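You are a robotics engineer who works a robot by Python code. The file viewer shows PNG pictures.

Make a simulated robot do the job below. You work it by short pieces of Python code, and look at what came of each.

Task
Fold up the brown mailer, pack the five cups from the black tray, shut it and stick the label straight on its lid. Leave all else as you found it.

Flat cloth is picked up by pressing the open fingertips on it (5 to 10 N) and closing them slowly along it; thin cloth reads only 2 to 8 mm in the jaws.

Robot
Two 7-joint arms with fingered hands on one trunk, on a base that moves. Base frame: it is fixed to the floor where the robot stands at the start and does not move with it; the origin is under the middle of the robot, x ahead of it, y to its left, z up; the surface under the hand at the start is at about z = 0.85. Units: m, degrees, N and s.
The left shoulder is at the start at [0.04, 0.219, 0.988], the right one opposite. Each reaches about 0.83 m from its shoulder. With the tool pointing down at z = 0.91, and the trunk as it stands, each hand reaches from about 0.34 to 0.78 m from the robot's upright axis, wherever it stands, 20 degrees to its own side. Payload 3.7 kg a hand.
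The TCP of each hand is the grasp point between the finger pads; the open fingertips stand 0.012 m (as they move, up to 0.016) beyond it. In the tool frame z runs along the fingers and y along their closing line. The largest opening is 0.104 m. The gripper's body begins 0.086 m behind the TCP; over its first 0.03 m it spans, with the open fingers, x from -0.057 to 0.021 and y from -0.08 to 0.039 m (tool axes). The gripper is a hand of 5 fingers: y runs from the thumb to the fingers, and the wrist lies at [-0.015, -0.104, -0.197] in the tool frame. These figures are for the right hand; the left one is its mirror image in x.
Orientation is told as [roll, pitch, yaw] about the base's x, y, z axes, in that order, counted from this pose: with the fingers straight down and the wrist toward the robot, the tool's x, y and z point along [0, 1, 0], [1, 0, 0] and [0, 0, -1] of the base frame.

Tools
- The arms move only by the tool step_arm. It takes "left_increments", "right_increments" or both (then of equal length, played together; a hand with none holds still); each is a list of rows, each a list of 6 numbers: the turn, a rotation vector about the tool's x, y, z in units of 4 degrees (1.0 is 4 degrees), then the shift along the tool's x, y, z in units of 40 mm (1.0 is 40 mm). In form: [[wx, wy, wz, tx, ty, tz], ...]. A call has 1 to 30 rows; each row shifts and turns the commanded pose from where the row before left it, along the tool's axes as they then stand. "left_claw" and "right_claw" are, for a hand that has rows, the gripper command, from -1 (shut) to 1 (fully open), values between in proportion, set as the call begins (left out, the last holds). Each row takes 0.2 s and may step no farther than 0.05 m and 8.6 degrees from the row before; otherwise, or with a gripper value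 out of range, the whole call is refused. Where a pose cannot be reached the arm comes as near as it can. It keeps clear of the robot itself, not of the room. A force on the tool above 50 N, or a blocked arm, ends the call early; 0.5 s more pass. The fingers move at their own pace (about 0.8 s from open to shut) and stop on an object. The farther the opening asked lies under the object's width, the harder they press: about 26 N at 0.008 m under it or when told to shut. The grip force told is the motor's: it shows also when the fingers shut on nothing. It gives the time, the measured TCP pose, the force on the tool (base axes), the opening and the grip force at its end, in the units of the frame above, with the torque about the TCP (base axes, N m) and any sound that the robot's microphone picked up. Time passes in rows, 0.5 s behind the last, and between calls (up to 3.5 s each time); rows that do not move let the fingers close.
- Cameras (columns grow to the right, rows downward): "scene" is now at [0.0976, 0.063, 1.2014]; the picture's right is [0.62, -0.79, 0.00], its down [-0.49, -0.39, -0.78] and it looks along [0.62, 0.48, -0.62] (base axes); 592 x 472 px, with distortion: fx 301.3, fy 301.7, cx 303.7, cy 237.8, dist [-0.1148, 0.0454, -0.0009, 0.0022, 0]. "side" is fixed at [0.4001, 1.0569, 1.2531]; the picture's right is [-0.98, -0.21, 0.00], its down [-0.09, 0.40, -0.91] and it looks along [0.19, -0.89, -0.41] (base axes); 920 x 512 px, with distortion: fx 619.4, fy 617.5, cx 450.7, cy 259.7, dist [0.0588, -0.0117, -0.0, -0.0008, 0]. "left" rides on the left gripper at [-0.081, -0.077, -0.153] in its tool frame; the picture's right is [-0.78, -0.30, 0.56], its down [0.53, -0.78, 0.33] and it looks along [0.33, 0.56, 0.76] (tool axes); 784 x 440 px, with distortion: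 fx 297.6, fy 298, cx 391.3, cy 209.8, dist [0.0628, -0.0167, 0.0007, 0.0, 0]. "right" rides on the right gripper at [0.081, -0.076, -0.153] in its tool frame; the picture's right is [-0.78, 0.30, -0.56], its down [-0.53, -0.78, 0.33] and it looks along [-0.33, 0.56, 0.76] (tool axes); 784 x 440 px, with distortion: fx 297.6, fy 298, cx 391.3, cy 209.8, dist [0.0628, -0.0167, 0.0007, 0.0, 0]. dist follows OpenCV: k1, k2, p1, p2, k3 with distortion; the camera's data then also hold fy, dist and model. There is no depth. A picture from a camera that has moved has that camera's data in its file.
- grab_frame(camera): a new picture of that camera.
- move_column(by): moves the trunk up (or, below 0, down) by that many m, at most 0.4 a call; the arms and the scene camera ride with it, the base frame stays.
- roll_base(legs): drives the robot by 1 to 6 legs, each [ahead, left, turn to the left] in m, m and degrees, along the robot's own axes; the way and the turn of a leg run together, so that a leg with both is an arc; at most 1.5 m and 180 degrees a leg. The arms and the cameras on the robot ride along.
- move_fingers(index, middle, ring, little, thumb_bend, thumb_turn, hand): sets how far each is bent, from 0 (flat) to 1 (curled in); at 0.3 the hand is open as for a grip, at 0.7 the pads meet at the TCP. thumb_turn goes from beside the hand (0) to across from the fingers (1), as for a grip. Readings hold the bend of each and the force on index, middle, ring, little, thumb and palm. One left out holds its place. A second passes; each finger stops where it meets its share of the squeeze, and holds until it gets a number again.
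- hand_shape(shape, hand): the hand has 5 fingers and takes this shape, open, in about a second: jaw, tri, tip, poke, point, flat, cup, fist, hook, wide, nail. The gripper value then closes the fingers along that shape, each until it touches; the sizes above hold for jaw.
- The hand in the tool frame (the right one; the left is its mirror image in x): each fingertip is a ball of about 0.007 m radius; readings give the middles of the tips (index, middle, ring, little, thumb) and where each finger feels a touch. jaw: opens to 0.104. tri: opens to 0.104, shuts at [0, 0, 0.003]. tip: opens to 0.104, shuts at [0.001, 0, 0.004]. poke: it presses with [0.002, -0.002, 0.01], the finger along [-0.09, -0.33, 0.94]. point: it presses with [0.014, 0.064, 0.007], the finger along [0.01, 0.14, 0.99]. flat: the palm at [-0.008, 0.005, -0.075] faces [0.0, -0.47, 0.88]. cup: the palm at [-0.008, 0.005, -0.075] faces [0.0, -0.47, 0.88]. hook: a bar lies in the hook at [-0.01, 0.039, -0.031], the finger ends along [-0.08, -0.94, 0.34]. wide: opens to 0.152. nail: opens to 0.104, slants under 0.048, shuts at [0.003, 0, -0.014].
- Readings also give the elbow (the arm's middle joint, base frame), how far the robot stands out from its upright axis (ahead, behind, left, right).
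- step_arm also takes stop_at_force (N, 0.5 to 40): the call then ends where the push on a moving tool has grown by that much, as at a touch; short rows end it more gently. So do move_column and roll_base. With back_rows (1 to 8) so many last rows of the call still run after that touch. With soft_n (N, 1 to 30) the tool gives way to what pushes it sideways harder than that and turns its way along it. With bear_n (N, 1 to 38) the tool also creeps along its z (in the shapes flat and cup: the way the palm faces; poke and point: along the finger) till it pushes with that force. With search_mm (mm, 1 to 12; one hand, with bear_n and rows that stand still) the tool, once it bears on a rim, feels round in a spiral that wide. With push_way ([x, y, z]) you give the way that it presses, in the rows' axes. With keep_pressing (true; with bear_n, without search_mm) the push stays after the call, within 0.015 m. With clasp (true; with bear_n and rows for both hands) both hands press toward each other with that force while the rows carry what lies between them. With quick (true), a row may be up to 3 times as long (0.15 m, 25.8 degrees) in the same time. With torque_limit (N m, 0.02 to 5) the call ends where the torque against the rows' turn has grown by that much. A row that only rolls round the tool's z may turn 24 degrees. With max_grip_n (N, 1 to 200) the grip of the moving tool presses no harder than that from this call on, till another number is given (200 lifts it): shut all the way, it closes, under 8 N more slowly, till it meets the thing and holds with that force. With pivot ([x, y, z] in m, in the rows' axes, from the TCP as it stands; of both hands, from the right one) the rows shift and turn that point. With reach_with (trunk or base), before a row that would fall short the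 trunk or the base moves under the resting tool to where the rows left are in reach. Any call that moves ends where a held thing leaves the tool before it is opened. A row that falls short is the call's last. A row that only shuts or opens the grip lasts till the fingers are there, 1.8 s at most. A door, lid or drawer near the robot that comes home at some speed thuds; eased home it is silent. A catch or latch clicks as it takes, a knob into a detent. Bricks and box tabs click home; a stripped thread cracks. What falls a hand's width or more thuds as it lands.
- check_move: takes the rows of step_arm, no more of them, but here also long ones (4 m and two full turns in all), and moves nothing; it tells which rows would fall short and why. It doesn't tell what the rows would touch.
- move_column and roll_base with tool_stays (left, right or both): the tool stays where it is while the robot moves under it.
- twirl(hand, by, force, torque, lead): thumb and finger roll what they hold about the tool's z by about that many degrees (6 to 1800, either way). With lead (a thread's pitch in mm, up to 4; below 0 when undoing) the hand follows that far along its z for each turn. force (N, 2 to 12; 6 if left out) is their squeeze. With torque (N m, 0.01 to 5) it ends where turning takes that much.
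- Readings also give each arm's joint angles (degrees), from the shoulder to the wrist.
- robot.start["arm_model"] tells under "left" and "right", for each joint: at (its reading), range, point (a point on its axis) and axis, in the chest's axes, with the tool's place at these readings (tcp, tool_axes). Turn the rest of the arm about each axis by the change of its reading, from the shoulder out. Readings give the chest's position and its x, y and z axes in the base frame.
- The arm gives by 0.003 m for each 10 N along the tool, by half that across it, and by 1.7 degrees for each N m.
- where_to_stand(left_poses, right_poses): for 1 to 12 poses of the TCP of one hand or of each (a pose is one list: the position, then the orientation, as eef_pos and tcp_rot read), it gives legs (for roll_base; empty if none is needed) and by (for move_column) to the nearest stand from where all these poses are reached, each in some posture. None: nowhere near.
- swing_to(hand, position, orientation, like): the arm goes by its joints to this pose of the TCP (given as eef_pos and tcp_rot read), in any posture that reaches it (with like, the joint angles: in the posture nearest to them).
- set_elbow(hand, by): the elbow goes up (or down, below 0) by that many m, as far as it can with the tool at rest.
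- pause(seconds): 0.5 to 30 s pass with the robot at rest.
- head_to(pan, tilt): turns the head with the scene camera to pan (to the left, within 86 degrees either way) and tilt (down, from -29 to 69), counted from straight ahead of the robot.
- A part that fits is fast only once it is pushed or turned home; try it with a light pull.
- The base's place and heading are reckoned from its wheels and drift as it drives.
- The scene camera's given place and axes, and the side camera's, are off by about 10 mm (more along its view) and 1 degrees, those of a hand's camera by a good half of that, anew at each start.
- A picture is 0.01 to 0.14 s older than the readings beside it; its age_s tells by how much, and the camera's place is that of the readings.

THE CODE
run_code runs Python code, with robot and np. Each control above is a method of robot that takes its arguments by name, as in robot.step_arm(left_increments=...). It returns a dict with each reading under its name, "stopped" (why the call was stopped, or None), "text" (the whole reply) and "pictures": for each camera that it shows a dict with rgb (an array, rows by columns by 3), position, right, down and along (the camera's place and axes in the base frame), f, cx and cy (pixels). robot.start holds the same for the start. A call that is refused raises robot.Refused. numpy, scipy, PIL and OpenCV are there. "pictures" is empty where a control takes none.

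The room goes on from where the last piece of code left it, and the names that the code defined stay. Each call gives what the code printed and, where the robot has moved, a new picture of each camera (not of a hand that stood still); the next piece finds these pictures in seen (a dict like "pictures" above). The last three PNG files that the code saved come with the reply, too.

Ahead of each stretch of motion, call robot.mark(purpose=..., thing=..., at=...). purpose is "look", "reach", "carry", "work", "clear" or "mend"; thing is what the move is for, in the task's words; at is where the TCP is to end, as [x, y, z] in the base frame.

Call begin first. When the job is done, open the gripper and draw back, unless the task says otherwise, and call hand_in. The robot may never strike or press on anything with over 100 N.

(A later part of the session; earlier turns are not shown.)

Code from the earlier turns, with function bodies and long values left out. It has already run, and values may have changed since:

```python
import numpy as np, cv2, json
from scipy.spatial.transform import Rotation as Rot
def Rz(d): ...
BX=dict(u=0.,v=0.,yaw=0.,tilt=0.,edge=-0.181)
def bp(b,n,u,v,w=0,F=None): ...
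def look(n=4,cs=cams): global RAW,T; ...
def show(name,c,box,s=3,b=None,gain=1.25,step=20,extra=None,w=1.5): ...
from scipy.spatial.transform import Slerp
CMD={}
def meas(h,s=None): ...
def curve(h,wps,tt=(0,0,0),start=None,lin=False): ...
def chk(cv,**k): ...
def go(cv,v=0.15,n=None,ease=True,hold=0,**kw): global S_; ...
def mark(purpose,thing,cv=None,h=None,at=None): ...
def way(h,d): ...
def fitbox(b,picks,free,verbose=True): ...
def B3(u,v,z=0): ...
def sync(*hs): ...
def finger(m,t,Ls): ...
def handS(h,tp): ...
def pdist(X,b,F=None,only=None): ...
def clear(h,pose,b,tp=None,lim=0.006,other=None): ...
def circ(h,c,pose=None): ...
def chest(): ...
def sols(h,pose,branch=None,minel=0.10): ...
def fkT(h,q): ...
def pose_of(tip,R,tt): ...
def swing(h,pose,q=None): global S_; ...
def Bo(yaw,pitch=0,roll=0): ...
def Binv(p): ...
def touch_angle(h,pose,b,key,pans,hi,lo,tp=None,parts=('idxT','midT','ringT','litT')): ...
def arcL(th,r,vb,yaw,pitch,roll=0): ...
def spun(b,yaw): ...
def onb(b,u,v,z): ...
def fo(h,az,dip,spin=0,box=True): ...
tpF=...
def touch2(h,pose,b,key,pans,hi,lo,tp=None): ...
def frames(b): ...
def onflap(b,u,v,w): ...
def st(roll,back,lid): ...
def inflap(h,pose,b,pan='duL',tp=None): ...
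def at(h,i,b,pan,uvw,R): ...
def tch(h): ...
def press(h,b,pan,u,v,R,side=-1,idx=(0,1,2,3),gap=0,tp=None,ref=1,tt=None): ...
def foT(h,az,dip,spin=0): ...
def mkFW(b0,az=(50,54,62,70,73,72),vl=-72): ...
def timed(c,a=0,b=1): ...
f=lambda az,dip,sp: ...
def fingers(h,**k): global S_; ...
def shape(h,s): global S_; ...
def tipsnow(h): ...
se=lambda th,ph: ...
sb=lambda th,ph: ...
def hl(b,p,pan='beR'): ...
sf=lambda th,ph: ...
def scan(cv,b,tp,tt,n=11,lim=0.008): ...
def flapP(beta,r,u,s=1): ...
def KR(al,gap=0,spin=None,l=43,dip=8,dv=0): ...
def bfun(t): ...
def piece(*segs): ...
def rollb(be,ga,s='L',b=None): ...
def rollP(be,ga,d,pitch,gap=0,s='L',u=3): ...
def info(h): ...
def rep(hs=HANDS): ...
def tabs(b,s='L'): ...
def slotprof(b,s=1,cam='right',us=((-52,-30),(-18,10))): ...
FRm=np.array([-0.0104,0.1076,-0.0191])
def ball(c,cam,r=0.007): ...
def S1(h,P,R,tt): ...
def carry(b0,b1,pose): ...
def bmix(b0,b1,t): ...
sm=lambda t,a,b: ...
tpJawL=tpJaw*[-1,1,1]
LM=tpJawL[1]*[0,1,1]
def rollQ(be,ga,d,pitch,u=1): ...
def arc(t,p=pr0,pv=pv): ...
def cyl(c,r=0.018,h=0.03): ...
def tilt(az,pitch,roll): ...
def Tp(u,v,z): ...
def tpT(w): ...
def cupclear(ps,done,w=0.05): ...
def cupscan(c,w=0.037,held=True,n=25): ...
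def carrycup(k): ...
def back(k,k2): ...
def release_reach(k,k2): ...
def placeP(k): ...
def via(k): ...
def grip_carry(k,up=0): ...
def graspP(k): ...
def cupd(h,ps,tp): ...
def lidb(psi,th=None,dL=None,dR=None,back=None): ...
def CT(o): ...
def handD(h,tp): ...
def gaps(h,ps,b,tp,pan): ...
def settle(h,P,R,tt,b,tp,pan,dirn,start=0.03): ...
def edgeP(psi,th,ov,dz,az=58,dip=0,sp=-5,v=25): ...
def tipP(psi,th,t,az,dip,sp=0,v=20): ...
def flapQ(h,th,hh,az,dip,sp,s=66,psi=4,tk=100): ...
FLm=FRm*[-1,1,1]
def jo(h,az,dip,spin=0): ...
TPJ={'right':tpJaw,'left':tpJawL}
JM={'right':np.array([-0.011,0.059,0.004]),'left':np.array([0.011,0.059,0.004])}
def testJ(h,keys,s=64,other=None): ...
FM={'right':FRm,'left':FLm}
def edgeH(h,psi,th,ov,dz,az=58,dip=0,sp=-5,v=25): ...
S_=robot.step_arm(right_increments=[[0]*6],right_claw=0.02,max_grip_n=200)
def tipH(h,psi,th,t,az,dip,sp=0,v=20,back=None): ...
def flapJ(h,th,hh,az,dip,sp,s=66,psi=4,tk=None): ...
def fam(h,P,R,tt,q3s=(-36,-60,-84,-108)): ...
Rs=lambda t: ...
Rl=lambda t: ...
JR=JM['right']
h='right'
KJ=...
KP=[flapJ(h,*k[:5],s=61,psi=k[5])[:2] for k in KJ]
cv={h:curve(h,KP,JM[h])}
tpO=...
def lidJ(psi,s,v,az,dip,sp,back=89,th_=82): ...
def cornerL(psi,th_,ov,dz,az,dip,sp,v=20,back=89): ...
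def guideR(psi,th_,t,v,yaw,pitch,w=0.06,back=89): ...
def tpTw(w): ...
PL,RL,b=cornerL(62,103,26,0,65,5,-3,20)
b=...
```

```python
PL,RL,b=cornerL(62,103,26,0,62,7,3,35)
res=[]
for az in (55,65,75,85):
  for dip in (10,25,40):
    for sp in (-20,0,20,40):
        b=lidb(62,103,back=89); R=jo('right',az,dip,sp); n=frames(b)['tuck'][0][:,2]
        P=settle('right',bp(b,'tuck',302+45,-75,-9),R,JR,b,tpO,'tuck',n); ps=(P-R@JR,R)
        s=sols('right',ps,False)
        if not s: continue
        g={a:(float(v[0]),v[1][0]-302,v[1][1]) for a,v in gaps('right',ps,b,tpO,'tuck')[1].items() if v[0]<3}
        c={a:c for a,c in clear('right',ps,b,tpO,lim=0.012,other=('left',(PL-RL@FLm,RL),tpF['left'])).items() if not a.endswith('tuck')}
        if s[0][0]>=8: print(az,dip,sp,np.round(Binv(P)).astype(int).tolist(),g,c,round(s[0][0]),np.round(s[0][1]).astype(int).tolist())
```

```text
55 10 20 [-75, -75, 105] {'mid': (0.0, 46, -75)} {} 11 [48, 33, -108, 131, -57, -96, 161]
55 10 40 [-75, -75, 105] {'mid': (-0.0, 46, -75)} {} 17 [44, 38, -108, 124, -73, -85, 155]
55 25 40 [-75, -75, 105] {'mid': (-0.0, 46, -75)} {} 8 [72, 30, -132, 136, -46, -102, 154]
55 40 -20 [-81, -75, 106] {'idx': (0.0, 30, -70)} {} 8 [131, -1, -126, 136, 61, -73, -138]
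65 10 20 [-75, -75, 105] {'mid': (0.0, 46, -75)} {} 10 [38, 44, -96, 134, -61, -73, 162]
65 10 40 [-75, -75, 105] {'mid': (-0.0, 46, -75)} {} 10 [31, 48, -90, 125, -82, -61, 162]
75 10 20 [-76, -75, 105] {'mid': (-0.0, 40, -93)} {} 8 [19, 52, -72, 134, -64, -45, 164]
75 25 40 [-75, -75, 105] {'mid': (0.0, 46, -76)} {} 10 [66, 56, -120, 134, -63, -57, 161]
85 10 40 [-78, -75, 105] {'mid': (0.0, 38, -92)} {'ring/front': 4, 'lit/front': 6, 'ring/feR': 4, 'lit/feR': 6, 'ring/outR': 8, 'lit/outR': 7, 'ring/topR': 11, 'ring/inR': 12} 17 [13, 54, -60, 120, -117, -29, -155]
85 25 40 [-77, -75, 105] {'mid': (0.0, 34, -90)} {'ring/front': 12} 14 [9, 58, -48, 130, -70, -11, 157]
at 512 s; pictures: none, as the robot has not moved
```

```python
def cornerH(h,psi,th_,ov,dz,az,dip,sp,v=20,back=89):
    sg=1 if h=='right' else -1
    b=lidb(psi,th_,back=back); R=fo(h,sg*az,dip,sp); P=bp(b,'lid',302,v,0)+Rz(BX['yaw'])@np.array([ov,0,8])*1e-3
    Qs=[settle(h,P,R,FM[h],b,tpF[h],n,[0,0,-1],start=0.04) for n in('lid','tuck')]
    return max(Qs,key=lambda q:q[2])+[0,0,dz*1e-3],R,b
h='right'
CK=[(-5,95,20,0,55,9,5,-10,85),(10,85,20,0,58,8,4,-10),(30,82,22,0,64,6,2,-15),(50,82,24,0,70,6,0,-25),(62,103,24,0,72,6,0,-25),(75,95,28,0,72,7,0,-25),(90,90,36,0,72,9,0,-25)]
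for key in CK:
    P,R,b=cornerH(h,*key); ps=(P-R@FRm,R)
    print(key[:2],np.round(Binv(P)).astype(int).tolist(),{n:{a:(float(v[0]),v[1][0]-302,v[1][1]) for a,v in gaps(h,ps,b,tpF[h],n)[1].items() if v[0]<4} for n in('lid','tuck')},{a:c for a,c in clear(h,ps,b,tpF[h],lim=0.010).items() if a.split('/')[1] not in('lid','tuck') or a[:3] in('thb','pal','fla','cam')},fam(h,P,R,FRm,(-48,-84)))
PR,RR,b=cornerH(h,*CK[4])
for yaw,pitch,roll in((-2,-3,0),(-20,0,0),(-20,12,0),(-30,12,0),(-30,20,0),(-20,15,-15),(-20,15,15),(-40,20,15),(-40,20,-15)):
    b=lidb(62,103,back=89); R=Bo(yaw,pitch,roll); n=frames(b)['tuck'][0][:,2]
    P=settle('left',bp(b,'tuck',302+45,45,-9),R,LM,b,tpJawL,'tuck',n); ps=(P-R@LM,R)
    print(yaw,pitch,roll,np.round(Binv(P)).astype(int).tolist(),{a:(float(v[0]),v[1][0]-302,v[1][1]) for a,v in gaps('left',ps,b,tpJawL,'tuck')[1].items() if v[0]<4},{a:c for a,c in clear('left',ps,b,tpJawL,lim=0.015,other=('right',(PR-RR@FRm,RR),tpF['right'])).items() if not a.endswith('tuck')},fam('left',P,R,LM,(-60,-84)))
```

```text
(-5, 95) [117, -10, 242] {'lid': {}, 'tuck': {'thb': (0.0, 72, -80)}} {'thb/tuck': 0, 'thbT/tuck': 6} [(37, [57, 41, -48, 107, 63, -46, 13]), (37, [83, 50, -84, 107, 64, -26, 29])]
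(10, 85) [72, -10, 238] {'lid': {}, 'tuck': {'thb': (0.0, 67, -85)}} {'thb/tuck': 0, 'thbT/tuck': 6} [(29, [53, 46, -48, 115, 62, -44, 14]), (29, [81, 54, -84, 115, 58, -25, 33])]
(30, 82) [25, -15, 216] {'lid': {'idx': (0.1, 9, -15)}, 'tuck': {'idx': (0.0, 1, -15)}} {'palm/lid': 7, 'palm/tuck': 10, 'thb/tuck': 6} [(24, [47, 51, -48, 120, 68, -36, 4]), (24, [76, 59, -84, 120, 61, -18, 22])]
(50, 82) [-13, -25, 184] {'lid': {'idx': (0.1, 7, -28)}, 'tuck': {'idx': (0.1, -5, -28)}} {} [(23, [40, 56, -48, 121, 79, -31, -13]), (23, [70, 62, -84, 121, 81, -14, -5])]
(62, 103) [-31, -25, 158] {'lid': {'idx': (0.1, 6, -29)}, 'tuck': {'idx': (0.1, -8, -29)}} {} [(23, [36, 56, -48, 121, 82, -29, -20]), (23, [65, 63, -84, 121, 86, -12, -15])]
(75, 95) [-39, -25, 125] {'lid': {'idx': (0.0, 0, -29)}, 'tuck': {'idx': (0.0, -9, -29)}} {} [(23, [31, 55, -48, 121, 80, -28, -23]), (23, [60, 62, -84, 121, 80, -10, -13])]
(90, 90) [-36, -25, 86] {'lid': {'idx': (-0.0, -10, -29), 'ring': (0.8, -54, -43), 'lit': (1.6, -66, -75), 'mid': (3.0, -36, -27)}, 'tuck': {}} {'palm/front': 9, 'thb/front': 6, 'thb/feR': 7, 'palm/outR': 10} [(27, [27, 53, -48, 117, 81, -28, -28]), (27, [56, 60, -84, 117, 82, -10, -19])]
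-2 -3 0 [-79, 45, 106] {'mid': (0.0, 26, 55), 'ring': (3.1, 41, 73)} {'mid/lid': 6, 'ring/lid': 12} [(9, [64, 34, -60, 134, 49, -106, 69]), (10, [87, 40, -84, 134, 58, -89, 81])]
-20 0 0 [-84, 45, 107] {'ring': (0.0, 38, 71), 'lit': (2.7, 19, 86), 'mid': (3.2, 25, 52)} {'mid/lid': 11, 'ring/lid': 10, 'ringT/lid': 15, 'lit/lid': 8, 'litT/lid': 8} [(8, [64, 47, -60, 136, 56, -86, 50]), (8, [86, 51, -84, 136, 59, -73, 59])]
-20 12 0 [-83, 45, 107] {'ring': (-0.0, 39, 71)} {'litT/lid': 15} [(1, [54, 53, -60, 143, 39, -76, 52]), (1, [76, 57, -84, 143, 38, -67, 64])]
-30 12 0 [-87, 45, 108] {'ring': (0.0, 37, 69), 'lit': (3.2, 20, 86)} {'lit/lid': 11, 'litT/lid': 11} [(4, [56, 59, -60, 140, 50, -62, 39]), (4, [77, 63, -84, 140, 48, -54, 48])]
-30 20 0 [-87, 45, 108] {'ring': (-0.0, 38, 69)} {'litT/lid': 15} [(2, [48, 64, -60, 142, 37, -51, 43]), (2, [70, 67, -84, 142, 32, -45, 54])]
-20 15 -15 [-85, 45, 107] {'ring': (0.0, 46, 71)} {} [(3, [51, 62, -60, 141, 44, -54, 58]), (3, [72, 66, -84, 141, 40, -47, 68])]
-20 15 15 [-81, 45, 106] {'ring': (0.0, 32, 69), 'mid': (2.8, 41, 55)} {'ring/lid': 15, 'ringT/lid': 15, 'litT/lid': 13} []
-40 20 15 [-88, 45, 108] {'ring': (-0.0, 30, 65)} {'litT/lid': 9} [(3, [48, 64, -60, 141, 37, -49, 25]), (3, [70, 67, -84, 141, 32, -44, 36])]
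-40 20 -15 [-94, 45, 110] {'lit': (0.0, 30, 87), 'ring': (1.6, 44, 67)} {'lit/lid': 14, 'litT/lid': 14} [(13, [50, 69, -60, 131, 78, -34, 14]), (13, [71, 72, -84, 131, 78, -26, 18])]
at 512 s; pictures: none, as the robot has not moved
```

```python
h='right'
CK=[(-5,86,18,0,55,12,4,-42,85),(8,83,18,0,58,10,3,-42,88),(22,82,20,0,62,7,2,-40),(36,82,22,0,66,6,1,-38),(50,82,24,0,70,6,0,-35),(62,103,24,0,72,6,0,-35),(75,95,28,0,72,7,0,-35),(90,90,36,0,72,10,0,-35)]
for key in CK:
    P,R,b=cornerH(h,*key); ps=(P-R@FRm,R)
    print(key[:2],np.round(Binv(P)).astype(int).tolist(),{n:{a:(float(v[0]),v[1][0]-302,v[1][1]) for a,v in gaps(h,ps,b,tpF[h],n)[1].items() if v[0]<4} for n in('lid','tuck')},{a:c for a,c in clear(h,ps,b,tpF[h],lim=0.010,other=('left',meas('left'),tpJawL) if key[0]<25 else None).items() if a.split('/')[1] not in('lid','tuck') or a[:3] in('thb','pal','fla','cam')})
PR,RR,b=cornerH(h,*CK[5])
for az,dip,sp,v in((60,8,0,15),(50,8,0,25),(50,15,0,25),(45,15,0,30)):
    P,R,b=tipH('left',62,103,45,az,dip,sp,-v,back=89); ps=(P-R@FLm,R)
    print(az,dip,np.round(Binv(P)).astype(int).tolist(),{a:(float(v[0]),v[1][0]-302,v[1][1]) for a,v in gaps('left',ps,b,tpF['left'],'tuck')[1].items() if v[0]<4},{a:c for a,c in clear('left',ps,b,tpF['left'],lim=0.015,other=('right',(PR-RR@FRm,RR),tpF['right'])).items() if not a.endswith('tuck')},fam('left',P,R,FLm,(-48,-72)))
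KB=[flapJ(h,*k[:5],s=61,psi=k[5])[:2] for k in [(155,45,70,28,14,-6),(125,46,73,28,15,-5),(100,47,76,28,17,-5),(80,48,77,27,19,-5)]]
print([np.round(Binv(k[0])).tolist() for k in KB])
P0,Rc0,_=cornerH(h,*CK[0]); e=(KB[-1][0]-KB[-1][1]@JR,KB[-1][1]); sl=Slerp([0,1],Rot.from_matrix([e[1],Rc0])); Rs=lambda t:sl(t).as_matrix()
print('flat tip at release end',np.round(Binv(e[0]+e[1]@FRm)))
cU=curve(h,[(B3(98,-190,195),Rs(0.3)),(B3(104,-150,262),Rs(0.7))],FRm,start=e)
scan({h:cU},BX,{'right':tpO,'left':tpJawL},FM,n=7,lim=0.015)
e2=cU[0](1); cD=curve(h,[(B3(112,-90,268),Rs(0.92)),(P0+[0,0,0.014],Rc0)],FRm,start=e2)
scan({h:cD},BX,{'right':tpF['right'],'left':tpJawL},FM,n=6,lim=0.015)
```

```text
(-5, 86) [115, -42, 244] {'lid': {}, 'tuck': {'thb': (0.1, 69, -90)}} {'thb/tuck': 1, 'thbT/tuck': 1}
(8, 83) [77, -42, 236] {'lid': {}, 'tuck': {'thb': (0.0, 64, -94), 'idx': (1.5, 8, -40)}} {'thb/tuck': 0, 'thbT/tuck': 1}
(22, 82) [42, -40, 225] {'lid': {'idx': (0.8, 9, -39)}, 'tuck': {'idx': (0.0, 4, -39)}} {'thb/tuck': 6, 'thbT/tuck': 7}
(36, 82) [12, -38, 208] {'lid': {'idx': (0.1, 9, -39)}, 'tuck': {'idx': (0.1, 0, -39)}} {}
(50, 82) [-13, -35, 184] {'lid': {'idx': (0.1, 7, -38)}, 'tuck': {'idx': (0.1, -5, -38)}} {}
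(62, 103) [-31, -35, 158] {'lid': {'idx': (0.1, 6, -39)}, 'tuck': {'idx': (0.1, -8, -39)}} {}
(75, 95) [-39, -35, 125] {'lid': {'idx': (0.0, 0, -39)}, 'tuck': {'idx': (0.0, -9, -39)}} {}
(90, 90) [-36, -35, 86] {'lid': {'idx': (-0.0, -10, -39), 'ring': (0.8, -54, -53), 'lit': (2.1, -66, -85), 'mid': (2.8, -36, -37)}, 'tuck': {}} {'thb/front': 10}
60 8 [-94, 15, 110] {'lit': (0.0, 41, 70)} {} [(24, [27, 66, -48, 120, 113, -28, -56]), (24, [46, 70, -72, 120, 128, -20, -68])]
50 8 [-85, 25, 107] {'ring': (0.0, 44, 48), 'lit': (0.1, 44, 82)} {} [(17, [22, 68, -48, 127, 85, -17, -28]), (17, [43, 72, -72, 127, 86, -9, -25])]
50 15 [-84, 25, 107] {'ring': (0.0, 43, 49), 'lit': (0.8, 39, 82)} {} [(14, [28, 69, -48, 130, 76, -27, -13]), (14, [49, 73, -72, 130, 74, -19, -8])]
45 15 [-82, 30, 107] {'ring': (-0.0, 43, 54), 'lit': (3.6, 41, 88)} {} [(11, [26, 69, -48, 133, 59, -26, 4]), (11, [47, 73, -72, 133, 51, -20, 16])]
[[63.0, -74.0, 138.0], [44.0, -95.0, 139.0], [40.0, -118.0, 140.0], [45.0, -137.0, 139.0]]
flat tip at release end [  87. -161.  162.]
0.00 r [87, -161, 162] {'idxT/duR': 13} 15
0.17 r [92, -179, 173] {} 17
0.33 r [96, -189, 186] {} 20
0.50 r [99, -189, 202] {} 22
0.67 r [101, -183, 220] {} 24
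0.83 r [103, -171, 240] {} 25
1.00 r [104, -150, 262] {} 27
0.00 r [104, -150, 262] {} 27
0.20 r [107, -128, 266] {} 29
0.40 r [110, -107, 268] {} 31
0.60 r [112, -85, 268] {} 33
0.80 r [114, -63, 265] {} 34
1.00 r [115, -42, 258] {'thb/tuck': 9, 'thbT/tuck': 9} 36
at 512 s; pictures: none, as the robot has not moved
```

```python
h='right'
CK=[(-5,99,40,0,55,12,4,-42,85),(6,96,37,0,58,10,3,-42,88),(17,94,35,0,61,8,2,-40),(34,90,32,0,66,6,1,-38),(52,90,30,0,70,6,0,-35),(62,103,29,0,72,6,0,-35),(75,95,29,0,72,7,0,-35),(90,90,30,0,72,10,0,-35)]
CP=[cornerH(h,*k)[:2] for k in CK]
for k,(P,R) in zip(CK,CP):
    b=lidb(k[0],k[1],back=k[8] if len(k)>8 else 89); ps=(P-R@FRm,R)
    print(k[:2],np.round(Binv(P)).astype(int).tolist(),{n:{a:(float(v[0]),v[1][0]-302,v[1][1]) for a,v in gaps(h,ps,b,tpF[h],n)[1].items() if v[0]<3} for n in('lid','tuck')})
cv={h:curve(h,KB,JR)}
mark('clear','right dust flap of the brown mailer',cv,'right')
go(cv,v=0.055)
if not S_['stopped']:
    P0,Rc0=CP[0]; sl=Slerp([0,1],Rot.from_matrix([CMD[h][1],Rc0])); Rs=lambda t:sl(t).as_matrix()
    mark('reach','lid of the brown mailer',at=P0+[0,0,0.018]-Rc0@FRm)
    go({h:curve(h,[(B3(100,-188,195),Rs(0.3)),(B3(115,-155,262),Rs(0.7))],FRm)},v=0.16)
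    shape('right','flat')
look(4); b=lidb(-5,81.5,96,95); show('b.png','scene',(60,130,360,350),3.5,b=b,step=20); show('c.png','right',(0,0,784,440),1.5,b=b,step=50)
```

```text
(-5, 99) [137, -42, 233] {'lid': {}, 'tuck': {'thb': (0.2, 51, -112)}}
(6, 96) [101, -42, 228] {'lid': {'idx': (1.0, 6, -46)}, 'tuck': {'thb': (0.0, 46, -106), 'idx': (1.0, -9, -46)}}
(17, 94) [69, -40, 225] {'lid': {'idx': (0.1, 4, -43)}, 'tuck': {'idx': (0.1, -9, -43)}}
(34, 90) [26, -38, 209] {'lid': {'idx': (0.1, 2, -39)}, 'tuck': {'idx': (0.1, -9, -39)}}
(52, 90) [-10, -35, 179] {'lid': {'idx': (0.1, 2, -38)}, 'tuck': {'idx': (0.1, -9, -38)}}
(62, 103) [-26, -35, 157] {'lid': {'idx': (0.0, 1, -39)}, 'tuck': {'idx': (0.0, -9, -39)}}
(75, 95) [-38, -35, 125] {'lid': {'idx': (0.0, -1, -39)}, 'tuck': {'idx': (0.1, -9, -39)}}
(90, 90) [-42, -35, 86] {'lid': {'idx': (0.0, -4, -39), 'ring': (0.8, -48, -53), 'lit': (2.1, -60, -85), 'mid': (2.8, -30, -37)}, 'tuck': {'idx': (1.0, -9, -39)}}
t 515.3 stopped: None {}
  left tcp [-170.3   -3.1   16.5] err [ 1.7 -2.4  7.4] 1.9deg F [ 4.4 -1.3 16.6] ff [0.1, 15.4, 0.1, 0.0, 0.0, 0.1] open 0.0956 q [66, 27, -83, 123, 34, -91, 79] elb z 0.19
  right tcp [ -99.3 -140.2  131.3] err [ 2.  -0.6  0.5] 0.4deg F [0.8 0.1 0. ] ff [0.1, 0.0, 0.0, 0.0, 0.0, 0.1] open 0.0973 q [17, 54, -31, 129, 21, -30, 96] elb z 0.12
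t 517.1 stopped: None {}
  left tcp [-169.4   -4.6   16.6] err [ 2.6 -3.9  7.5] 1.9deg F [ 4.  -0.9 14.7] ff [0.1, 15.4, 0.1, 0.0, 0.1, 0.1] open 0.0955 q [66, 27, -83, 123, 34, -91, 79] elb z 0.18
  right tcp [ -61.9 -204.6  198. ] err [ 1.1 -1.2  1.9] 0.5deg F [-0.6  0.1  0.9] ff [0.0, 0.0, 0.0, 0.1, 0.0, 0.1] open 0.0973 q [72, 72, -70, 114, 91, -25, 16] elb z 0.27
t 518.1 stopped: None {}
  right tcp [ -62.2 -204.4  197.7] err [ 0.8 -1.   1.6] 0.5deg F [0.6 0.4 0.2] ff [0.0, 0.0, 0.0, 0.0, 0.0, 0.0] open 0.0001 q [72, 72, -70, 114, 91, -25, 16] elb z 0.27
[[0.0103, 0.0893, -0.0184], [-0.0107, 0.1023, -0.0148], [-0.035, 0.0912, -0.0179], [-0.0564, 0.0677, -0.0288], [0.049, 0.0514, -0.0454]] [0.04, 0.03, 0.06, 0.13, 0.33, 0.08]
at 520 s; pictures: scene, right, side, b.png, c.png
```

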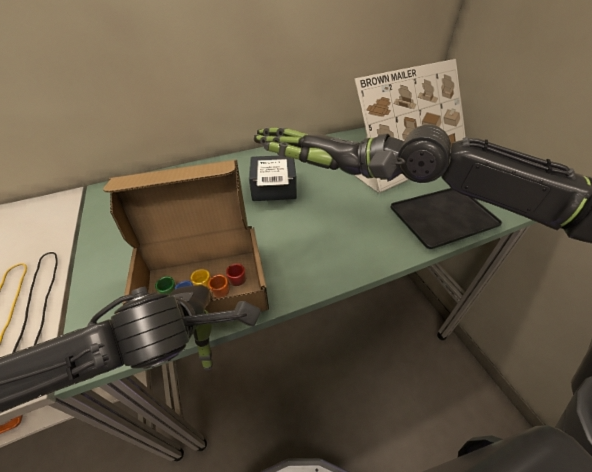

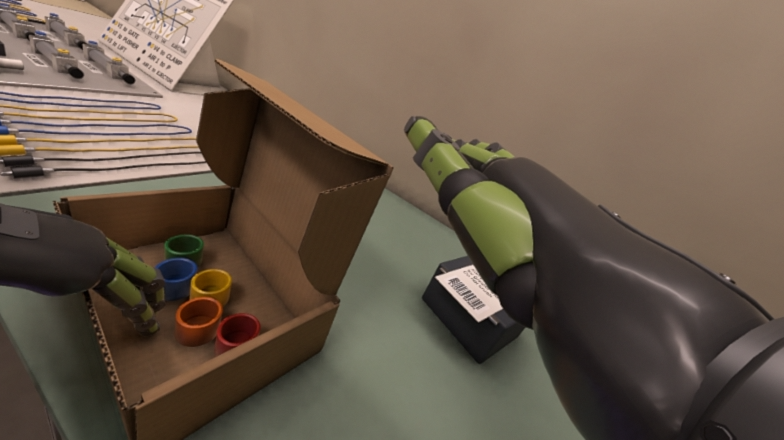

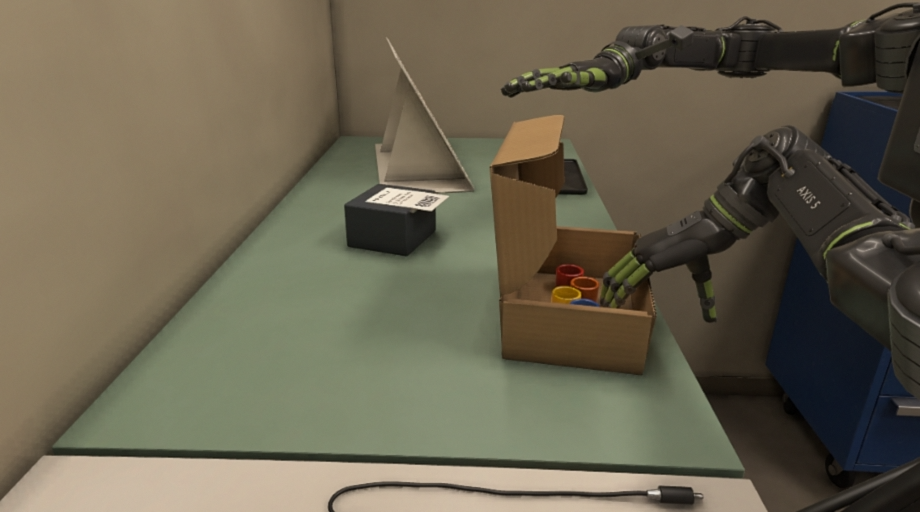

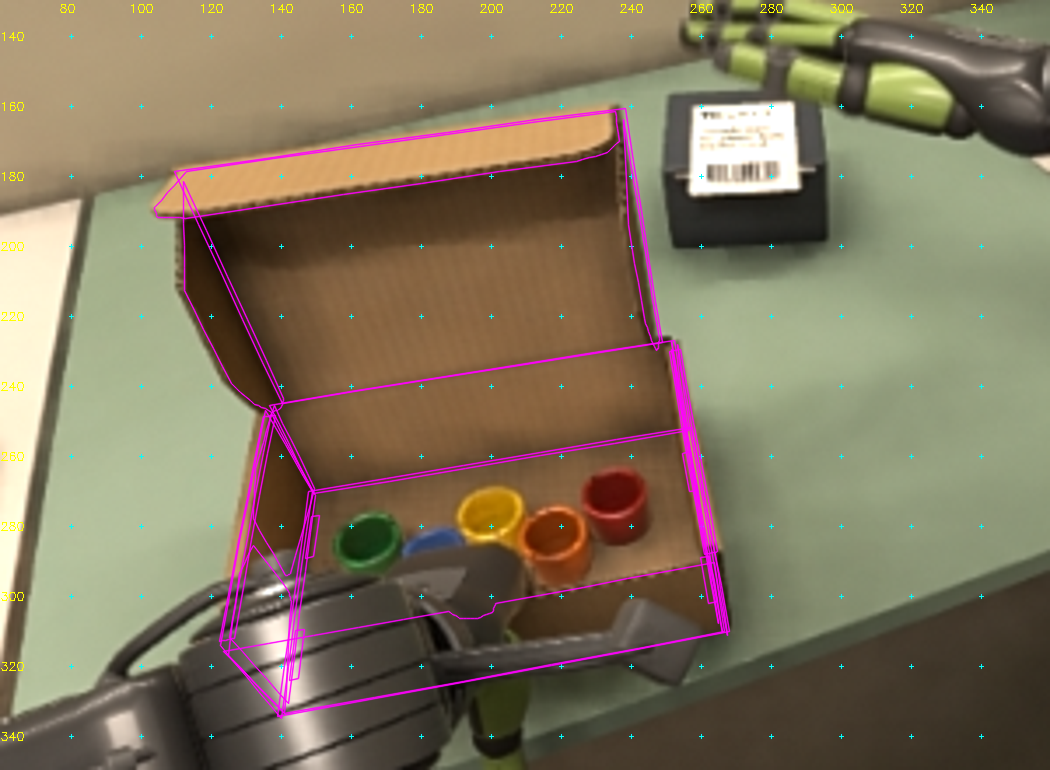

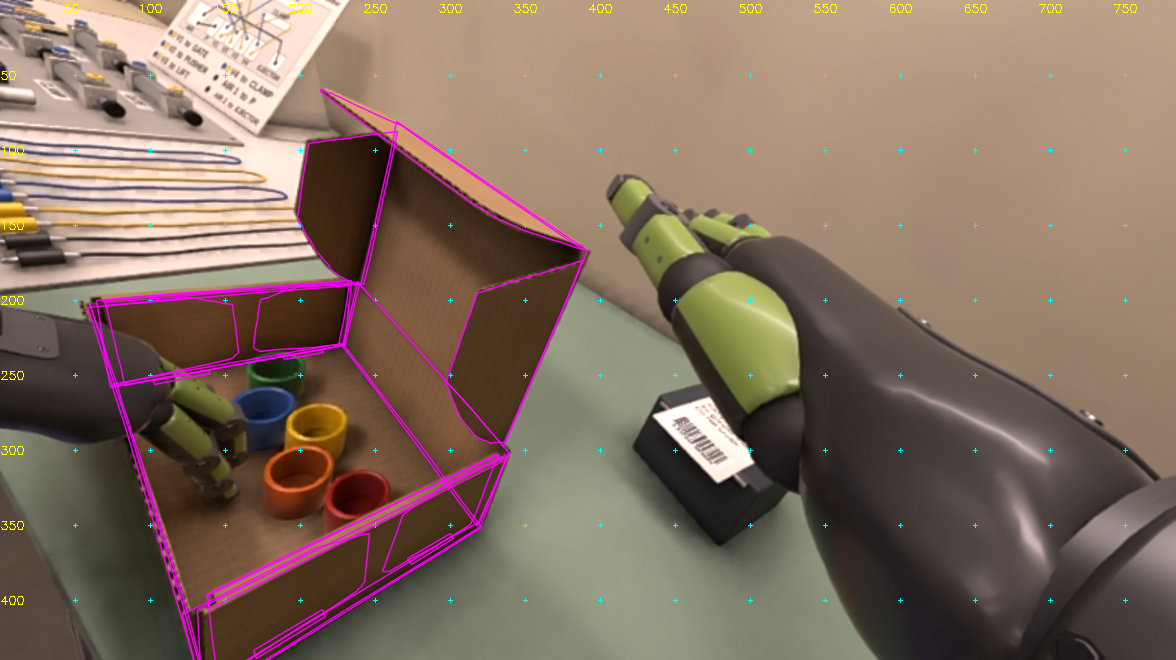

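```python
h='right'; dzv=lambda d:np.array([0,0,d*1e-3])
cv={h:curve(h,[(B3(130,-90,264),Rs(0.92)),(B3(139,-45,250),Rc0),(B3(136,-42,230),Rc0),(B3(120,-42,226),Rc0),(CP[1][0]+dzv(-4),CP[1][1]),(CP[2][0]+dzv(-3),CP[2][1])],FRm)}
c1={h:curve(h,[(B3(130,-90,264),Rs(0.92)),(B3(139,-45,250),Rc0),(B3(138,-42,240),Rc0)],FRm)}
go(c1,v=0.12)
if not S_['stopped']:
    cv={h:curve(h,[(B3(134,-42,229),Rc0),(B3(120,-42,226),Rc0),(CP[1][0]+dzv(-4),CP[1][1]),(CP[2][0]+dzv(-3),CP[2][1])],FRm)}
    mark('work','lid of the brown mailer',cv,'right')
    go(cv,v=0.06,hold=1); info('right')
look(4); b=lidb(19,90,96,95,back=89); show('a.png','side',(440,60,740,400),3,b=b,step=20); show('c.png','right',(0,0,784,440),1.5,b=b,step=50)
```

```text
t 523.9 stopped: None {}
  left tcp [-171.2   -4.5   17.2] err [ 0.8 -3.7  8.1] 2.0deg F [ 3.8 -1.1 16.1] ff [0.0, 15.9, 0.0, 0.0, 0.1, 0.0] open 0.0959 q [66, 27, -83, 123, 34, -92, 79] elb z 0.18
  right tcp [  -7.7 -124.6  173.1] err [ 0.8  0.5 -0.4] 0.2deg F [-0.1 -1.   0.6] ff [0.1, 0.0, 0.0, 0.1, 0.9, 0.1] open 0.0001 q [76, 52, -73, 103, 78, -34, 10] elb z 0.26
t 526.0 stopped: None {}
  left tcp [-171.    -4.5   17.3] err [ 1.  -3.8  8.2] 2.0deg F [ 3.3 -0.7 15.3] ff [0.0, 15.8, 0.0, 0.0, 0.1, 0.1] open 0.0959 q [66, 27, -83, 123, 34, -91, 79] elb z 0.18
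  right tcp [ -64.3 -118.7  149. ] err [ 0.6 -1.3  0.3] 0.4deg F [0.8 0.6 2.1] ff [1.1, 0.1, 0.1, 0.0, 1.3, 0.1] open 0.0957 q [70, 58, -73, 114, 77, -25, 6] elb z 0.24
[[0.0115, 0.0982, -0.0291], [-0.0112, 0.106, -0.0204], [-0.0335, 0.0977, -0.0242], [-0.0539, 0.0747, -0.0367], [0.04, 0.0572, -0.0474]] [0.0, 0.01, 0.0, 0.01, 0.32, 0.0] grip 0.0
[[45.0, -42.0, 226.0], [71.0, -44.0, 222.0], [85.0, -62.0, 220.0], [90.0, -95.0, 217.0], [-1.0, -67.0, 221.0]] [[0.0123, 0.0938, -0.0253], None, None, None, [0.0241, 0.0235, -0.0633]] {}
at 528 s; pictures: scene, right, side, a.png, c.png
```

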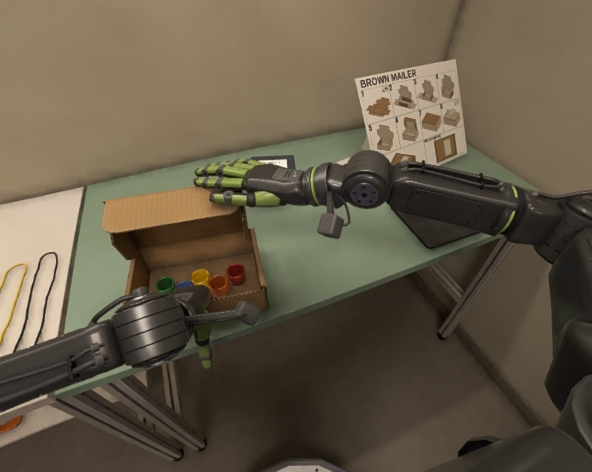

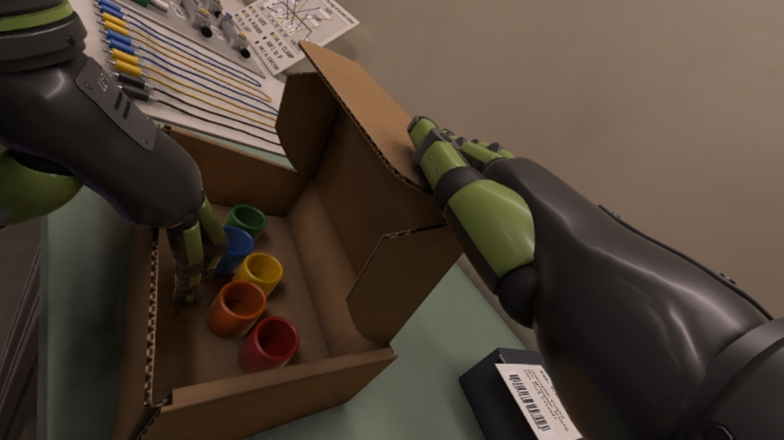

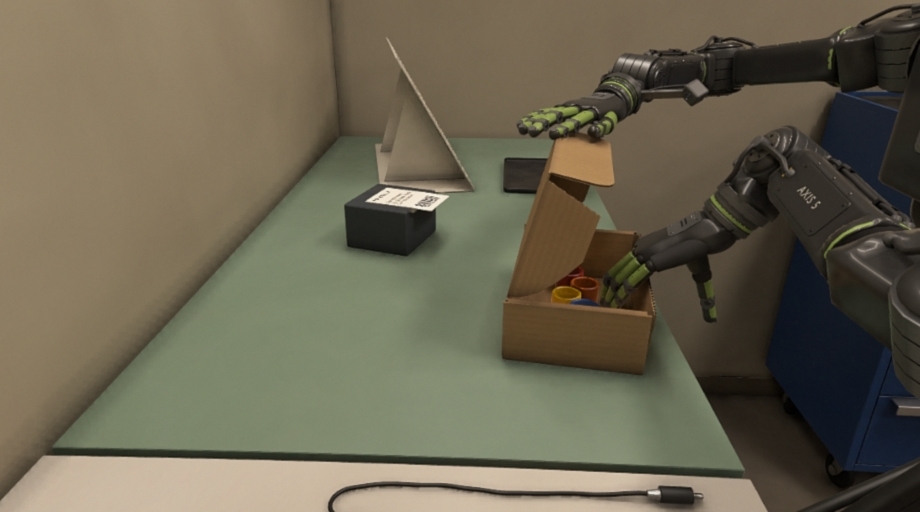

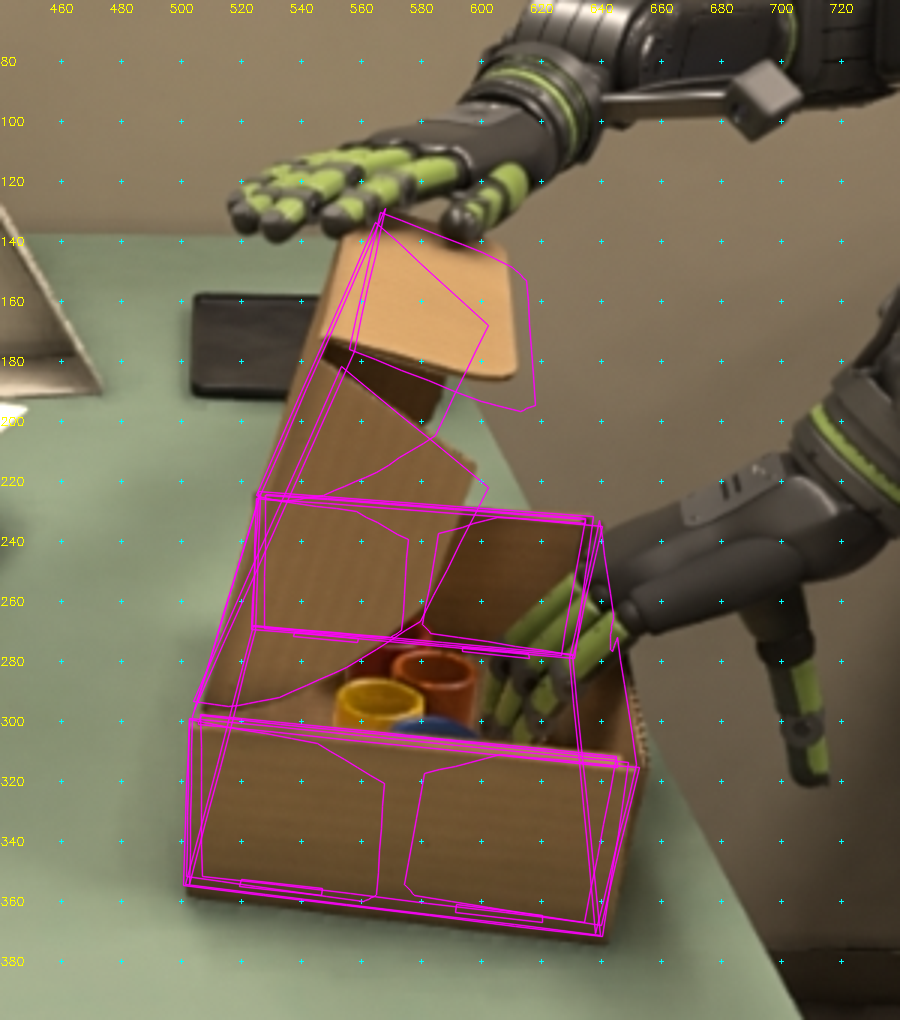

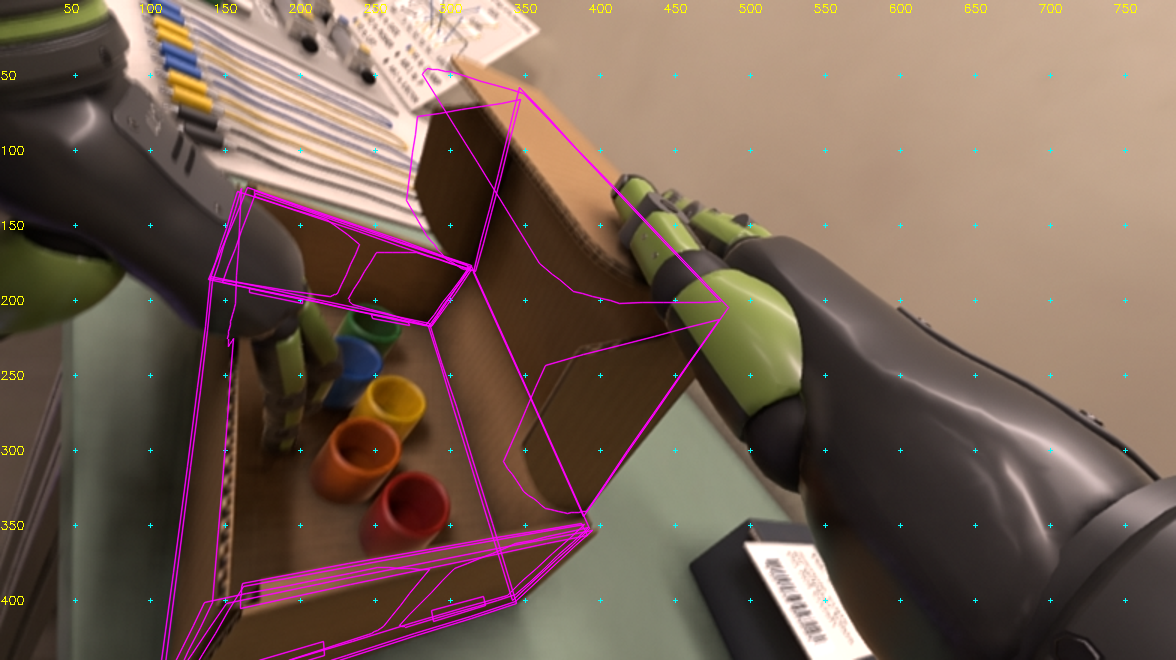

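```python
b=lidb(15,86,96,95,back=88.5)
fitbox(b,[('side','tuck',302,106,-1.5,(546.5,171.5)),('side','tuck',368,92,-1.5,(611.5,182)),('side','duL',272,175,0,(598,214.5)),('right','duR',272,-175,0,(381,235)),('right','duR',215.6,-175,0,(348,298)),('right','tuck',366,98,0,(301,42))],['lid','tuck','duL','duR'])
print('psi',b['lid']+b['back']-90); BX.update(b)
Rg=fo('left',-57,9,0); Pg=B3(-130,20,118); pL,RL=CMD['left']; sl2=Slerp([0,1],Rot.from_matrix([RL,Rg])); Rl=lambda t:sl2(t).as_matrix()
Pend=Pg-Rg@FLm+Rg@LM; print(np.round(Binv(Pend)))
cL=curve('left',[(B3(-47,-8,40),RL),(B3(-56,-6,88),Rl(0.08)),(B3(-85,2,108),Rl(0.35)),(B3(-125,20,100),Rl(0.75)),(Pend,Rg)],LM)
scan({'left':cL},lidb(23,86),{'left':tpJawL,'right':tpF['right']},{'left':LM},n=15,lim=0.015)
chk({'left':cL},v=0.12)
```

```text
{'lid': 16.3222, 'tuck': 87.6592, 'duL': 98.2727, 'duR': 97.5665} [-0.5 -1.9 -2.1  0.9 -2.9  0.3  0.4 -1.2 -3.3  1.5 -2.1 -2.9]
psi 14.822234135536249
[-155.   39.   73.]
0.00 l [-47, -8, 2] {'idx/base': 10, 'idxT/base': -7, 'mid/base': 8, 'midT/base': -8, 'ring/base': 13, 'ringT/base': -4, 'litT/base': 15, 'idx/front': 2, 'palm/front': 1, 'mid/front': 11, 'ring/front': 8, 'lit/front': 2, 'idx/table': 13, 'idxT/table': -5, 'mid/table': 11, 'midT/table': -5, 'ringT/table': -2} 22
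0.07 l [-47, -8, 24] {'midT/base': 14} 21
0.14 l [-47, -8, 47] {} 20
0.21 l [-51, -7, 72] {} 17
0.29 l [-57, -6, 89] {} 14
0.36 l [-65, -4, 99] {} 10
0.43 l [-76, -1, 106] {} 6
0.50 l [-86, 2, 108] {} 3
0.57 l [-95, 6, 107] {} 2
0.64 l [-104, 10, 106] {} 1
0.71 l [-113, 14, 104] {} 2
0.79 l [-123, 19, 101] {} 3
0.86 l [-133, 24, 96] {} 6
0.93 l [-144, 31, 86] {} 9
1.00 l [-155, 39, 73] {} 14
rows 14 every row is in reach
left fingertips at the last pose, as now bent (base frame): [[0.234, 0.358, 0.922], [0.25, 0.366, 0.921], [0.264, 0.376, 0.925], [0.269, 0.396, 0.938], [0.185, 0.447, 0.863]]
at 530 s; pictures: scene, right, side
```

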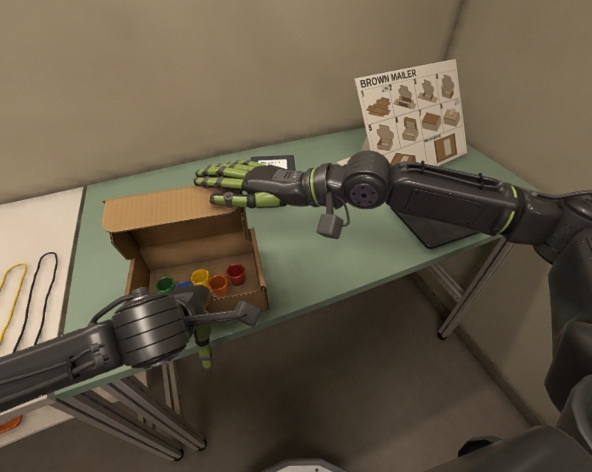

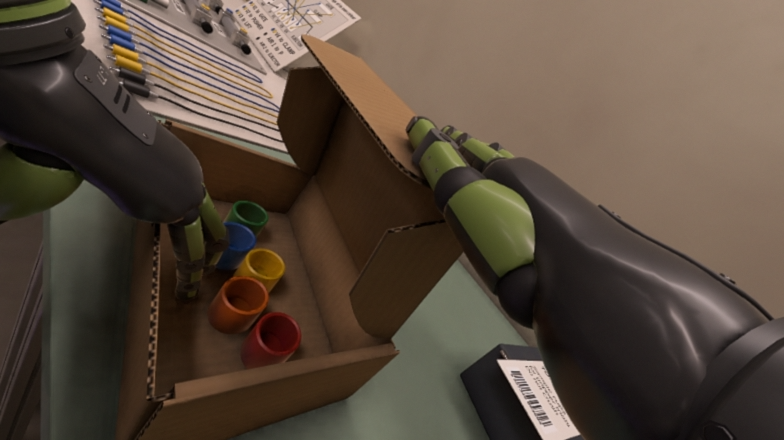

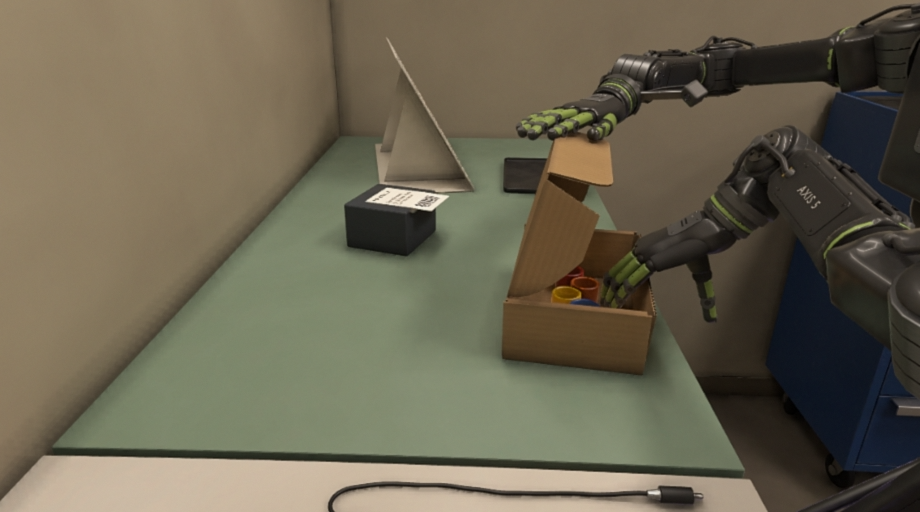

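```python
Rg=fo('left',-62,8,0); Pg=B3(-132,28,118); sl2=Slerp([0,1],Rot.from_matrix([RL,Rg])); Rl=lambda t:sl2(t).as_matrix()
Pend=Pg-Rg@FLm+Rg@LM; print(np.round(Binv(Pend)))
cL=curve('left',[(B3(-47,-8,40),RL),(B3(-54,0,88),Rl(0.1)),(B3(-78,28,108),Rl(0.42)),(B3(-120,48,100),Rl(0.8)),(Pend,Rg)],LM)
k26=cornerH('right',27,88,35,-3,64,7,1,-39)[:2]; k36=cornerH('right',38,86,33,-3,67,6,1,-38)[:2]
cR=curve('right',[k26,k36],FRm)
cv={'left':timed(cL,0.12,1),'right':cR}
scan(cv,lambda t:lidb(15+21*t,87),{'left':tpJawL,'right':tpF['right']},{'left':LM,'right':FRm},n=13,lim=0.012)
chk(cv,v=0.13)
```

```text
[-155.   49.   73.]
0.00 l [-47, -8, 2] {'idx/base': 10, 'idxT/base': -7, 'mid/base': 8, 'midT/base': -8, 'ringT/base': -4, 'idx/front': 2, 'palm/front': 1, 'mid/front': 11, 'ring/front': 8, 'lit/front': 2, 'idxT/table': -5, 'mid/table': 11, 'midT/table': -5, 'ringT/table': -2} 22 r [69, -40, 222] {'idx/lid': 0, 'idxT/lid': -6, 'mid/lid': 5, 'ring/lid': 6, 'idx/tuck': -1, 'idxT/tuck': -6, 'palm/tuck': 9, 'mid/tuck': 4, 'ring/tuck': 8, 'thb/tuck': -5, 'thbT/tuck': -4, 'ring/duR': 11} 31
0.08 l [-47, -8, 2] {'idx/base': 10, 'idxT/base': -7, 'mid/base': 8, 'midT/base': -8, 'ringT/base': -4, 'idx/front': 2, 'palm/front': 1, 'mid/front': 11, 'ring/front': 8, 'lit/front': 2, 'idxT/table': -5, 'mid/table': 11, 'midT/table': -5, 'ringT/table': -2} 22 r [65, -40, 220] {'idx/lid': -1, 'idxT/lid': -6, 'mid/lid': 4, 'ring/lid': 6, 'idx/tuck': -1, 'idxT/tuck': -6, 'palm/tuck': 10, 'mid/tuck': 4, 'ring/tuck': 8, 'thb/tuck': -5, 'thbT/tuck': -4, 'ring/duR': 10} 30
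0.17 l [-47, -8, 5] {'idxT/base': -5, 'mid/base': 11, 'midT/base': -6, 'ringT/base': -2, 'idx/front': 4, 'palm/front': 4, 'ring/front': 10, 'lit/front': 3, 'idxT/table': -2, 'midT/table': -3, 'ringT/table': 1} 22 r [61, -40, 218] {'idx/lid': -1, 'idxT/lid': -6, 'mid/lid': 4, 'ring/lid': 6, 'idx/tuck': -1, 'idxT/tuck': -6, 'palm/tuck': 10, 'mid/tuck': 4, 'ring/tuck': 9, 'thb/tuck': -4, 'thbT/tuck': -3, 'mid/duR': 11, 'ring/duR': 10} 30
0.25 l [-47, -8, 21] {'idxT/base': 12, 'midT/base': 11} 21 r [56, -39, 217] {'idx/lid': -2, 'idxT/lid': -7, 'mid/lid': 3, 'ring/lid': 6, 'idx/tuck': -2, 'idxT/tuck': -7, 'palm/tuck': 11, 'mid/tuck': 3, 'ring/tuck': 9, 'thb/tuck': -3, 'thbT/tuck': -2, 'mid/duR': 11, 'ring/duR': 10} 29
0.33 l [-47, -7, 51] {} 19 r [52, -39, 215] {'idx/lid': -2, 'idxT/lid': -7, 'mid/lid': 3, 'ring/lid': 6, 'idx/tuck': -2, 'idxT/tuck': -7, 'palm/tuck': 12, 'mid/tuck': 3, 'ring/tuck': 9, 'thb/tuck': -2, 'thbT/tuck': -1, 'mid/duR': 10, 'ring/duR': 10} 29
0.42 l [-54, 0, 87] {} 14 r [48, -39, 213] {'idx/lid': -2, 'idxT/lid': -7, 'mid/lid': 3, 'ring/lid': 6, 'idx/tuck': -2, 'idxT/tuck': -7, 'mid/tuck': 3, 'ring/tuck': 9, 'thb/tuck': -1, 'thbT/tuck': 0, 'mid/duR': 10, 'ring/duR': 10} 28
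0.50 l [-64, 13, 102] {} 9 r [44, -39, 212] {'idx/lid': -2, 'idxT/lid': -7, 'mid/lid': 2, 'ring/lid': 7, 'idx/tuck': -2, 'idxT/tuck': -7, 'mid/tuck': 2, 'ring/tuck': 10, 'thb/tuck': 0, 'thbT/tuck': 0, 'mid/duR': 9, 'ring/duR': 10} 28
0.58 l [-79, 29, 108] {} 6 r [39, -39, 210] {'idx/lid': -2, 'idxT/lid': -7, 'mid/lid': 2, 'ring/lid': 7, 'idx/tuck': -2, 'idxT/tuck': -7, 'mid/tuck': 2, 'ring/tuck': 10, 'thb/tuck': 1, 'thbT/tuck': 2, 'mid/duR': 9, 'ring/duR': 10} 28
0.67 l [-96, 40, 106] {} 8 r [35, -39, 208] {'idx/lid': -2, 'idxT/lid': -7, 'mid/lid': 2, 'ring/lid': 7, 'idx/tuck': -2, 'idxT/tuck': -7, 'mid/tuck': 2, 'ring/tuck': 10, 'thb/tuck': 2, 'thbT/tuck': 3, 'mid/duR': 9, 'ring/duR': 10} 27
0.75 l [-114, 47, 102] {} 11 r [31, -38, 206] {'idx/lid': -2, 'idxT/lid': -7, 'mid/lid': 2, 'ring/lid': 8, 'idx/tuck': -2, 'idxT/tuck': -6, 'mid/tuck': 2, 'ring/tuck': 11, 'thb/tuck': 3, 'thbT/tuck': 4, 'mid/duR': 9, 'ring/duR': 10} 27
0.83 l [-133, 49, 92] {} 15 r [27, -38, 204] {'idx/lid': -1, 'idxT/lid': -7, 'mid/lid': 2, 'ring/lid': 8, 'idx/tuck': -1, 'idxT/tuck': -6, 'mid/tuck': 2, 'ring/tuck': 11, 'thb/tuck': 4, 'thbT/tuck': 5, 'mid/duR': 9, 'ring/duR': 10} 26
0.92 l [-149, 49, 78] {} 18 r [23, -38, 201] {'idx/lid': -1, 'idxT/lid': -7, 'mid/lid': 2, 'ring/lid': 8, 'idx/tuck': -1, 'idxT/tuck': -6, 'mid/tuck': 2, 'ring/tuck': 11, 'thb/tuck': 6, 'thbT/tuck': 7, 'mid/duR': 9, 'ring/duR': 10} 26
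1.00 l [-155, 49, 73] {} 19 r [19, -38, 199] {'idx/lid': -1, 'idxT/lid': -7, 'mid/lid': 2, 'ring/lid': 9, 'idx/tuck': -1, 'idxT/tuck': -7, 'mid/tuck': 2, 'ring/tuck': 12, 'thb/tuck': 7, 'thbT/tuck': 8, 'mid/duR': 9, 'ring/duR': 10} 26
rows 22 every row is in reach
left fingertips at the last pose, as now bent (base frame): [[0.235, 0.368, 0.921], [0.251, 0.374, 0.92], [0.266, 0.383, 0.924], [0.273, 0.403, 0.937], [0.194, 0.46, 0.861]]
right fingertips at the last pose, as now bent (base frame): [[0.391, 0.279, 1.046], [0.417, 0.281, 1.049], [0.434, 0.264, 1.047], [0.442, 0.231, 1.045], [0.347, 0.25, 1.045]]
at 532 s; pictures: scene, right, side
```

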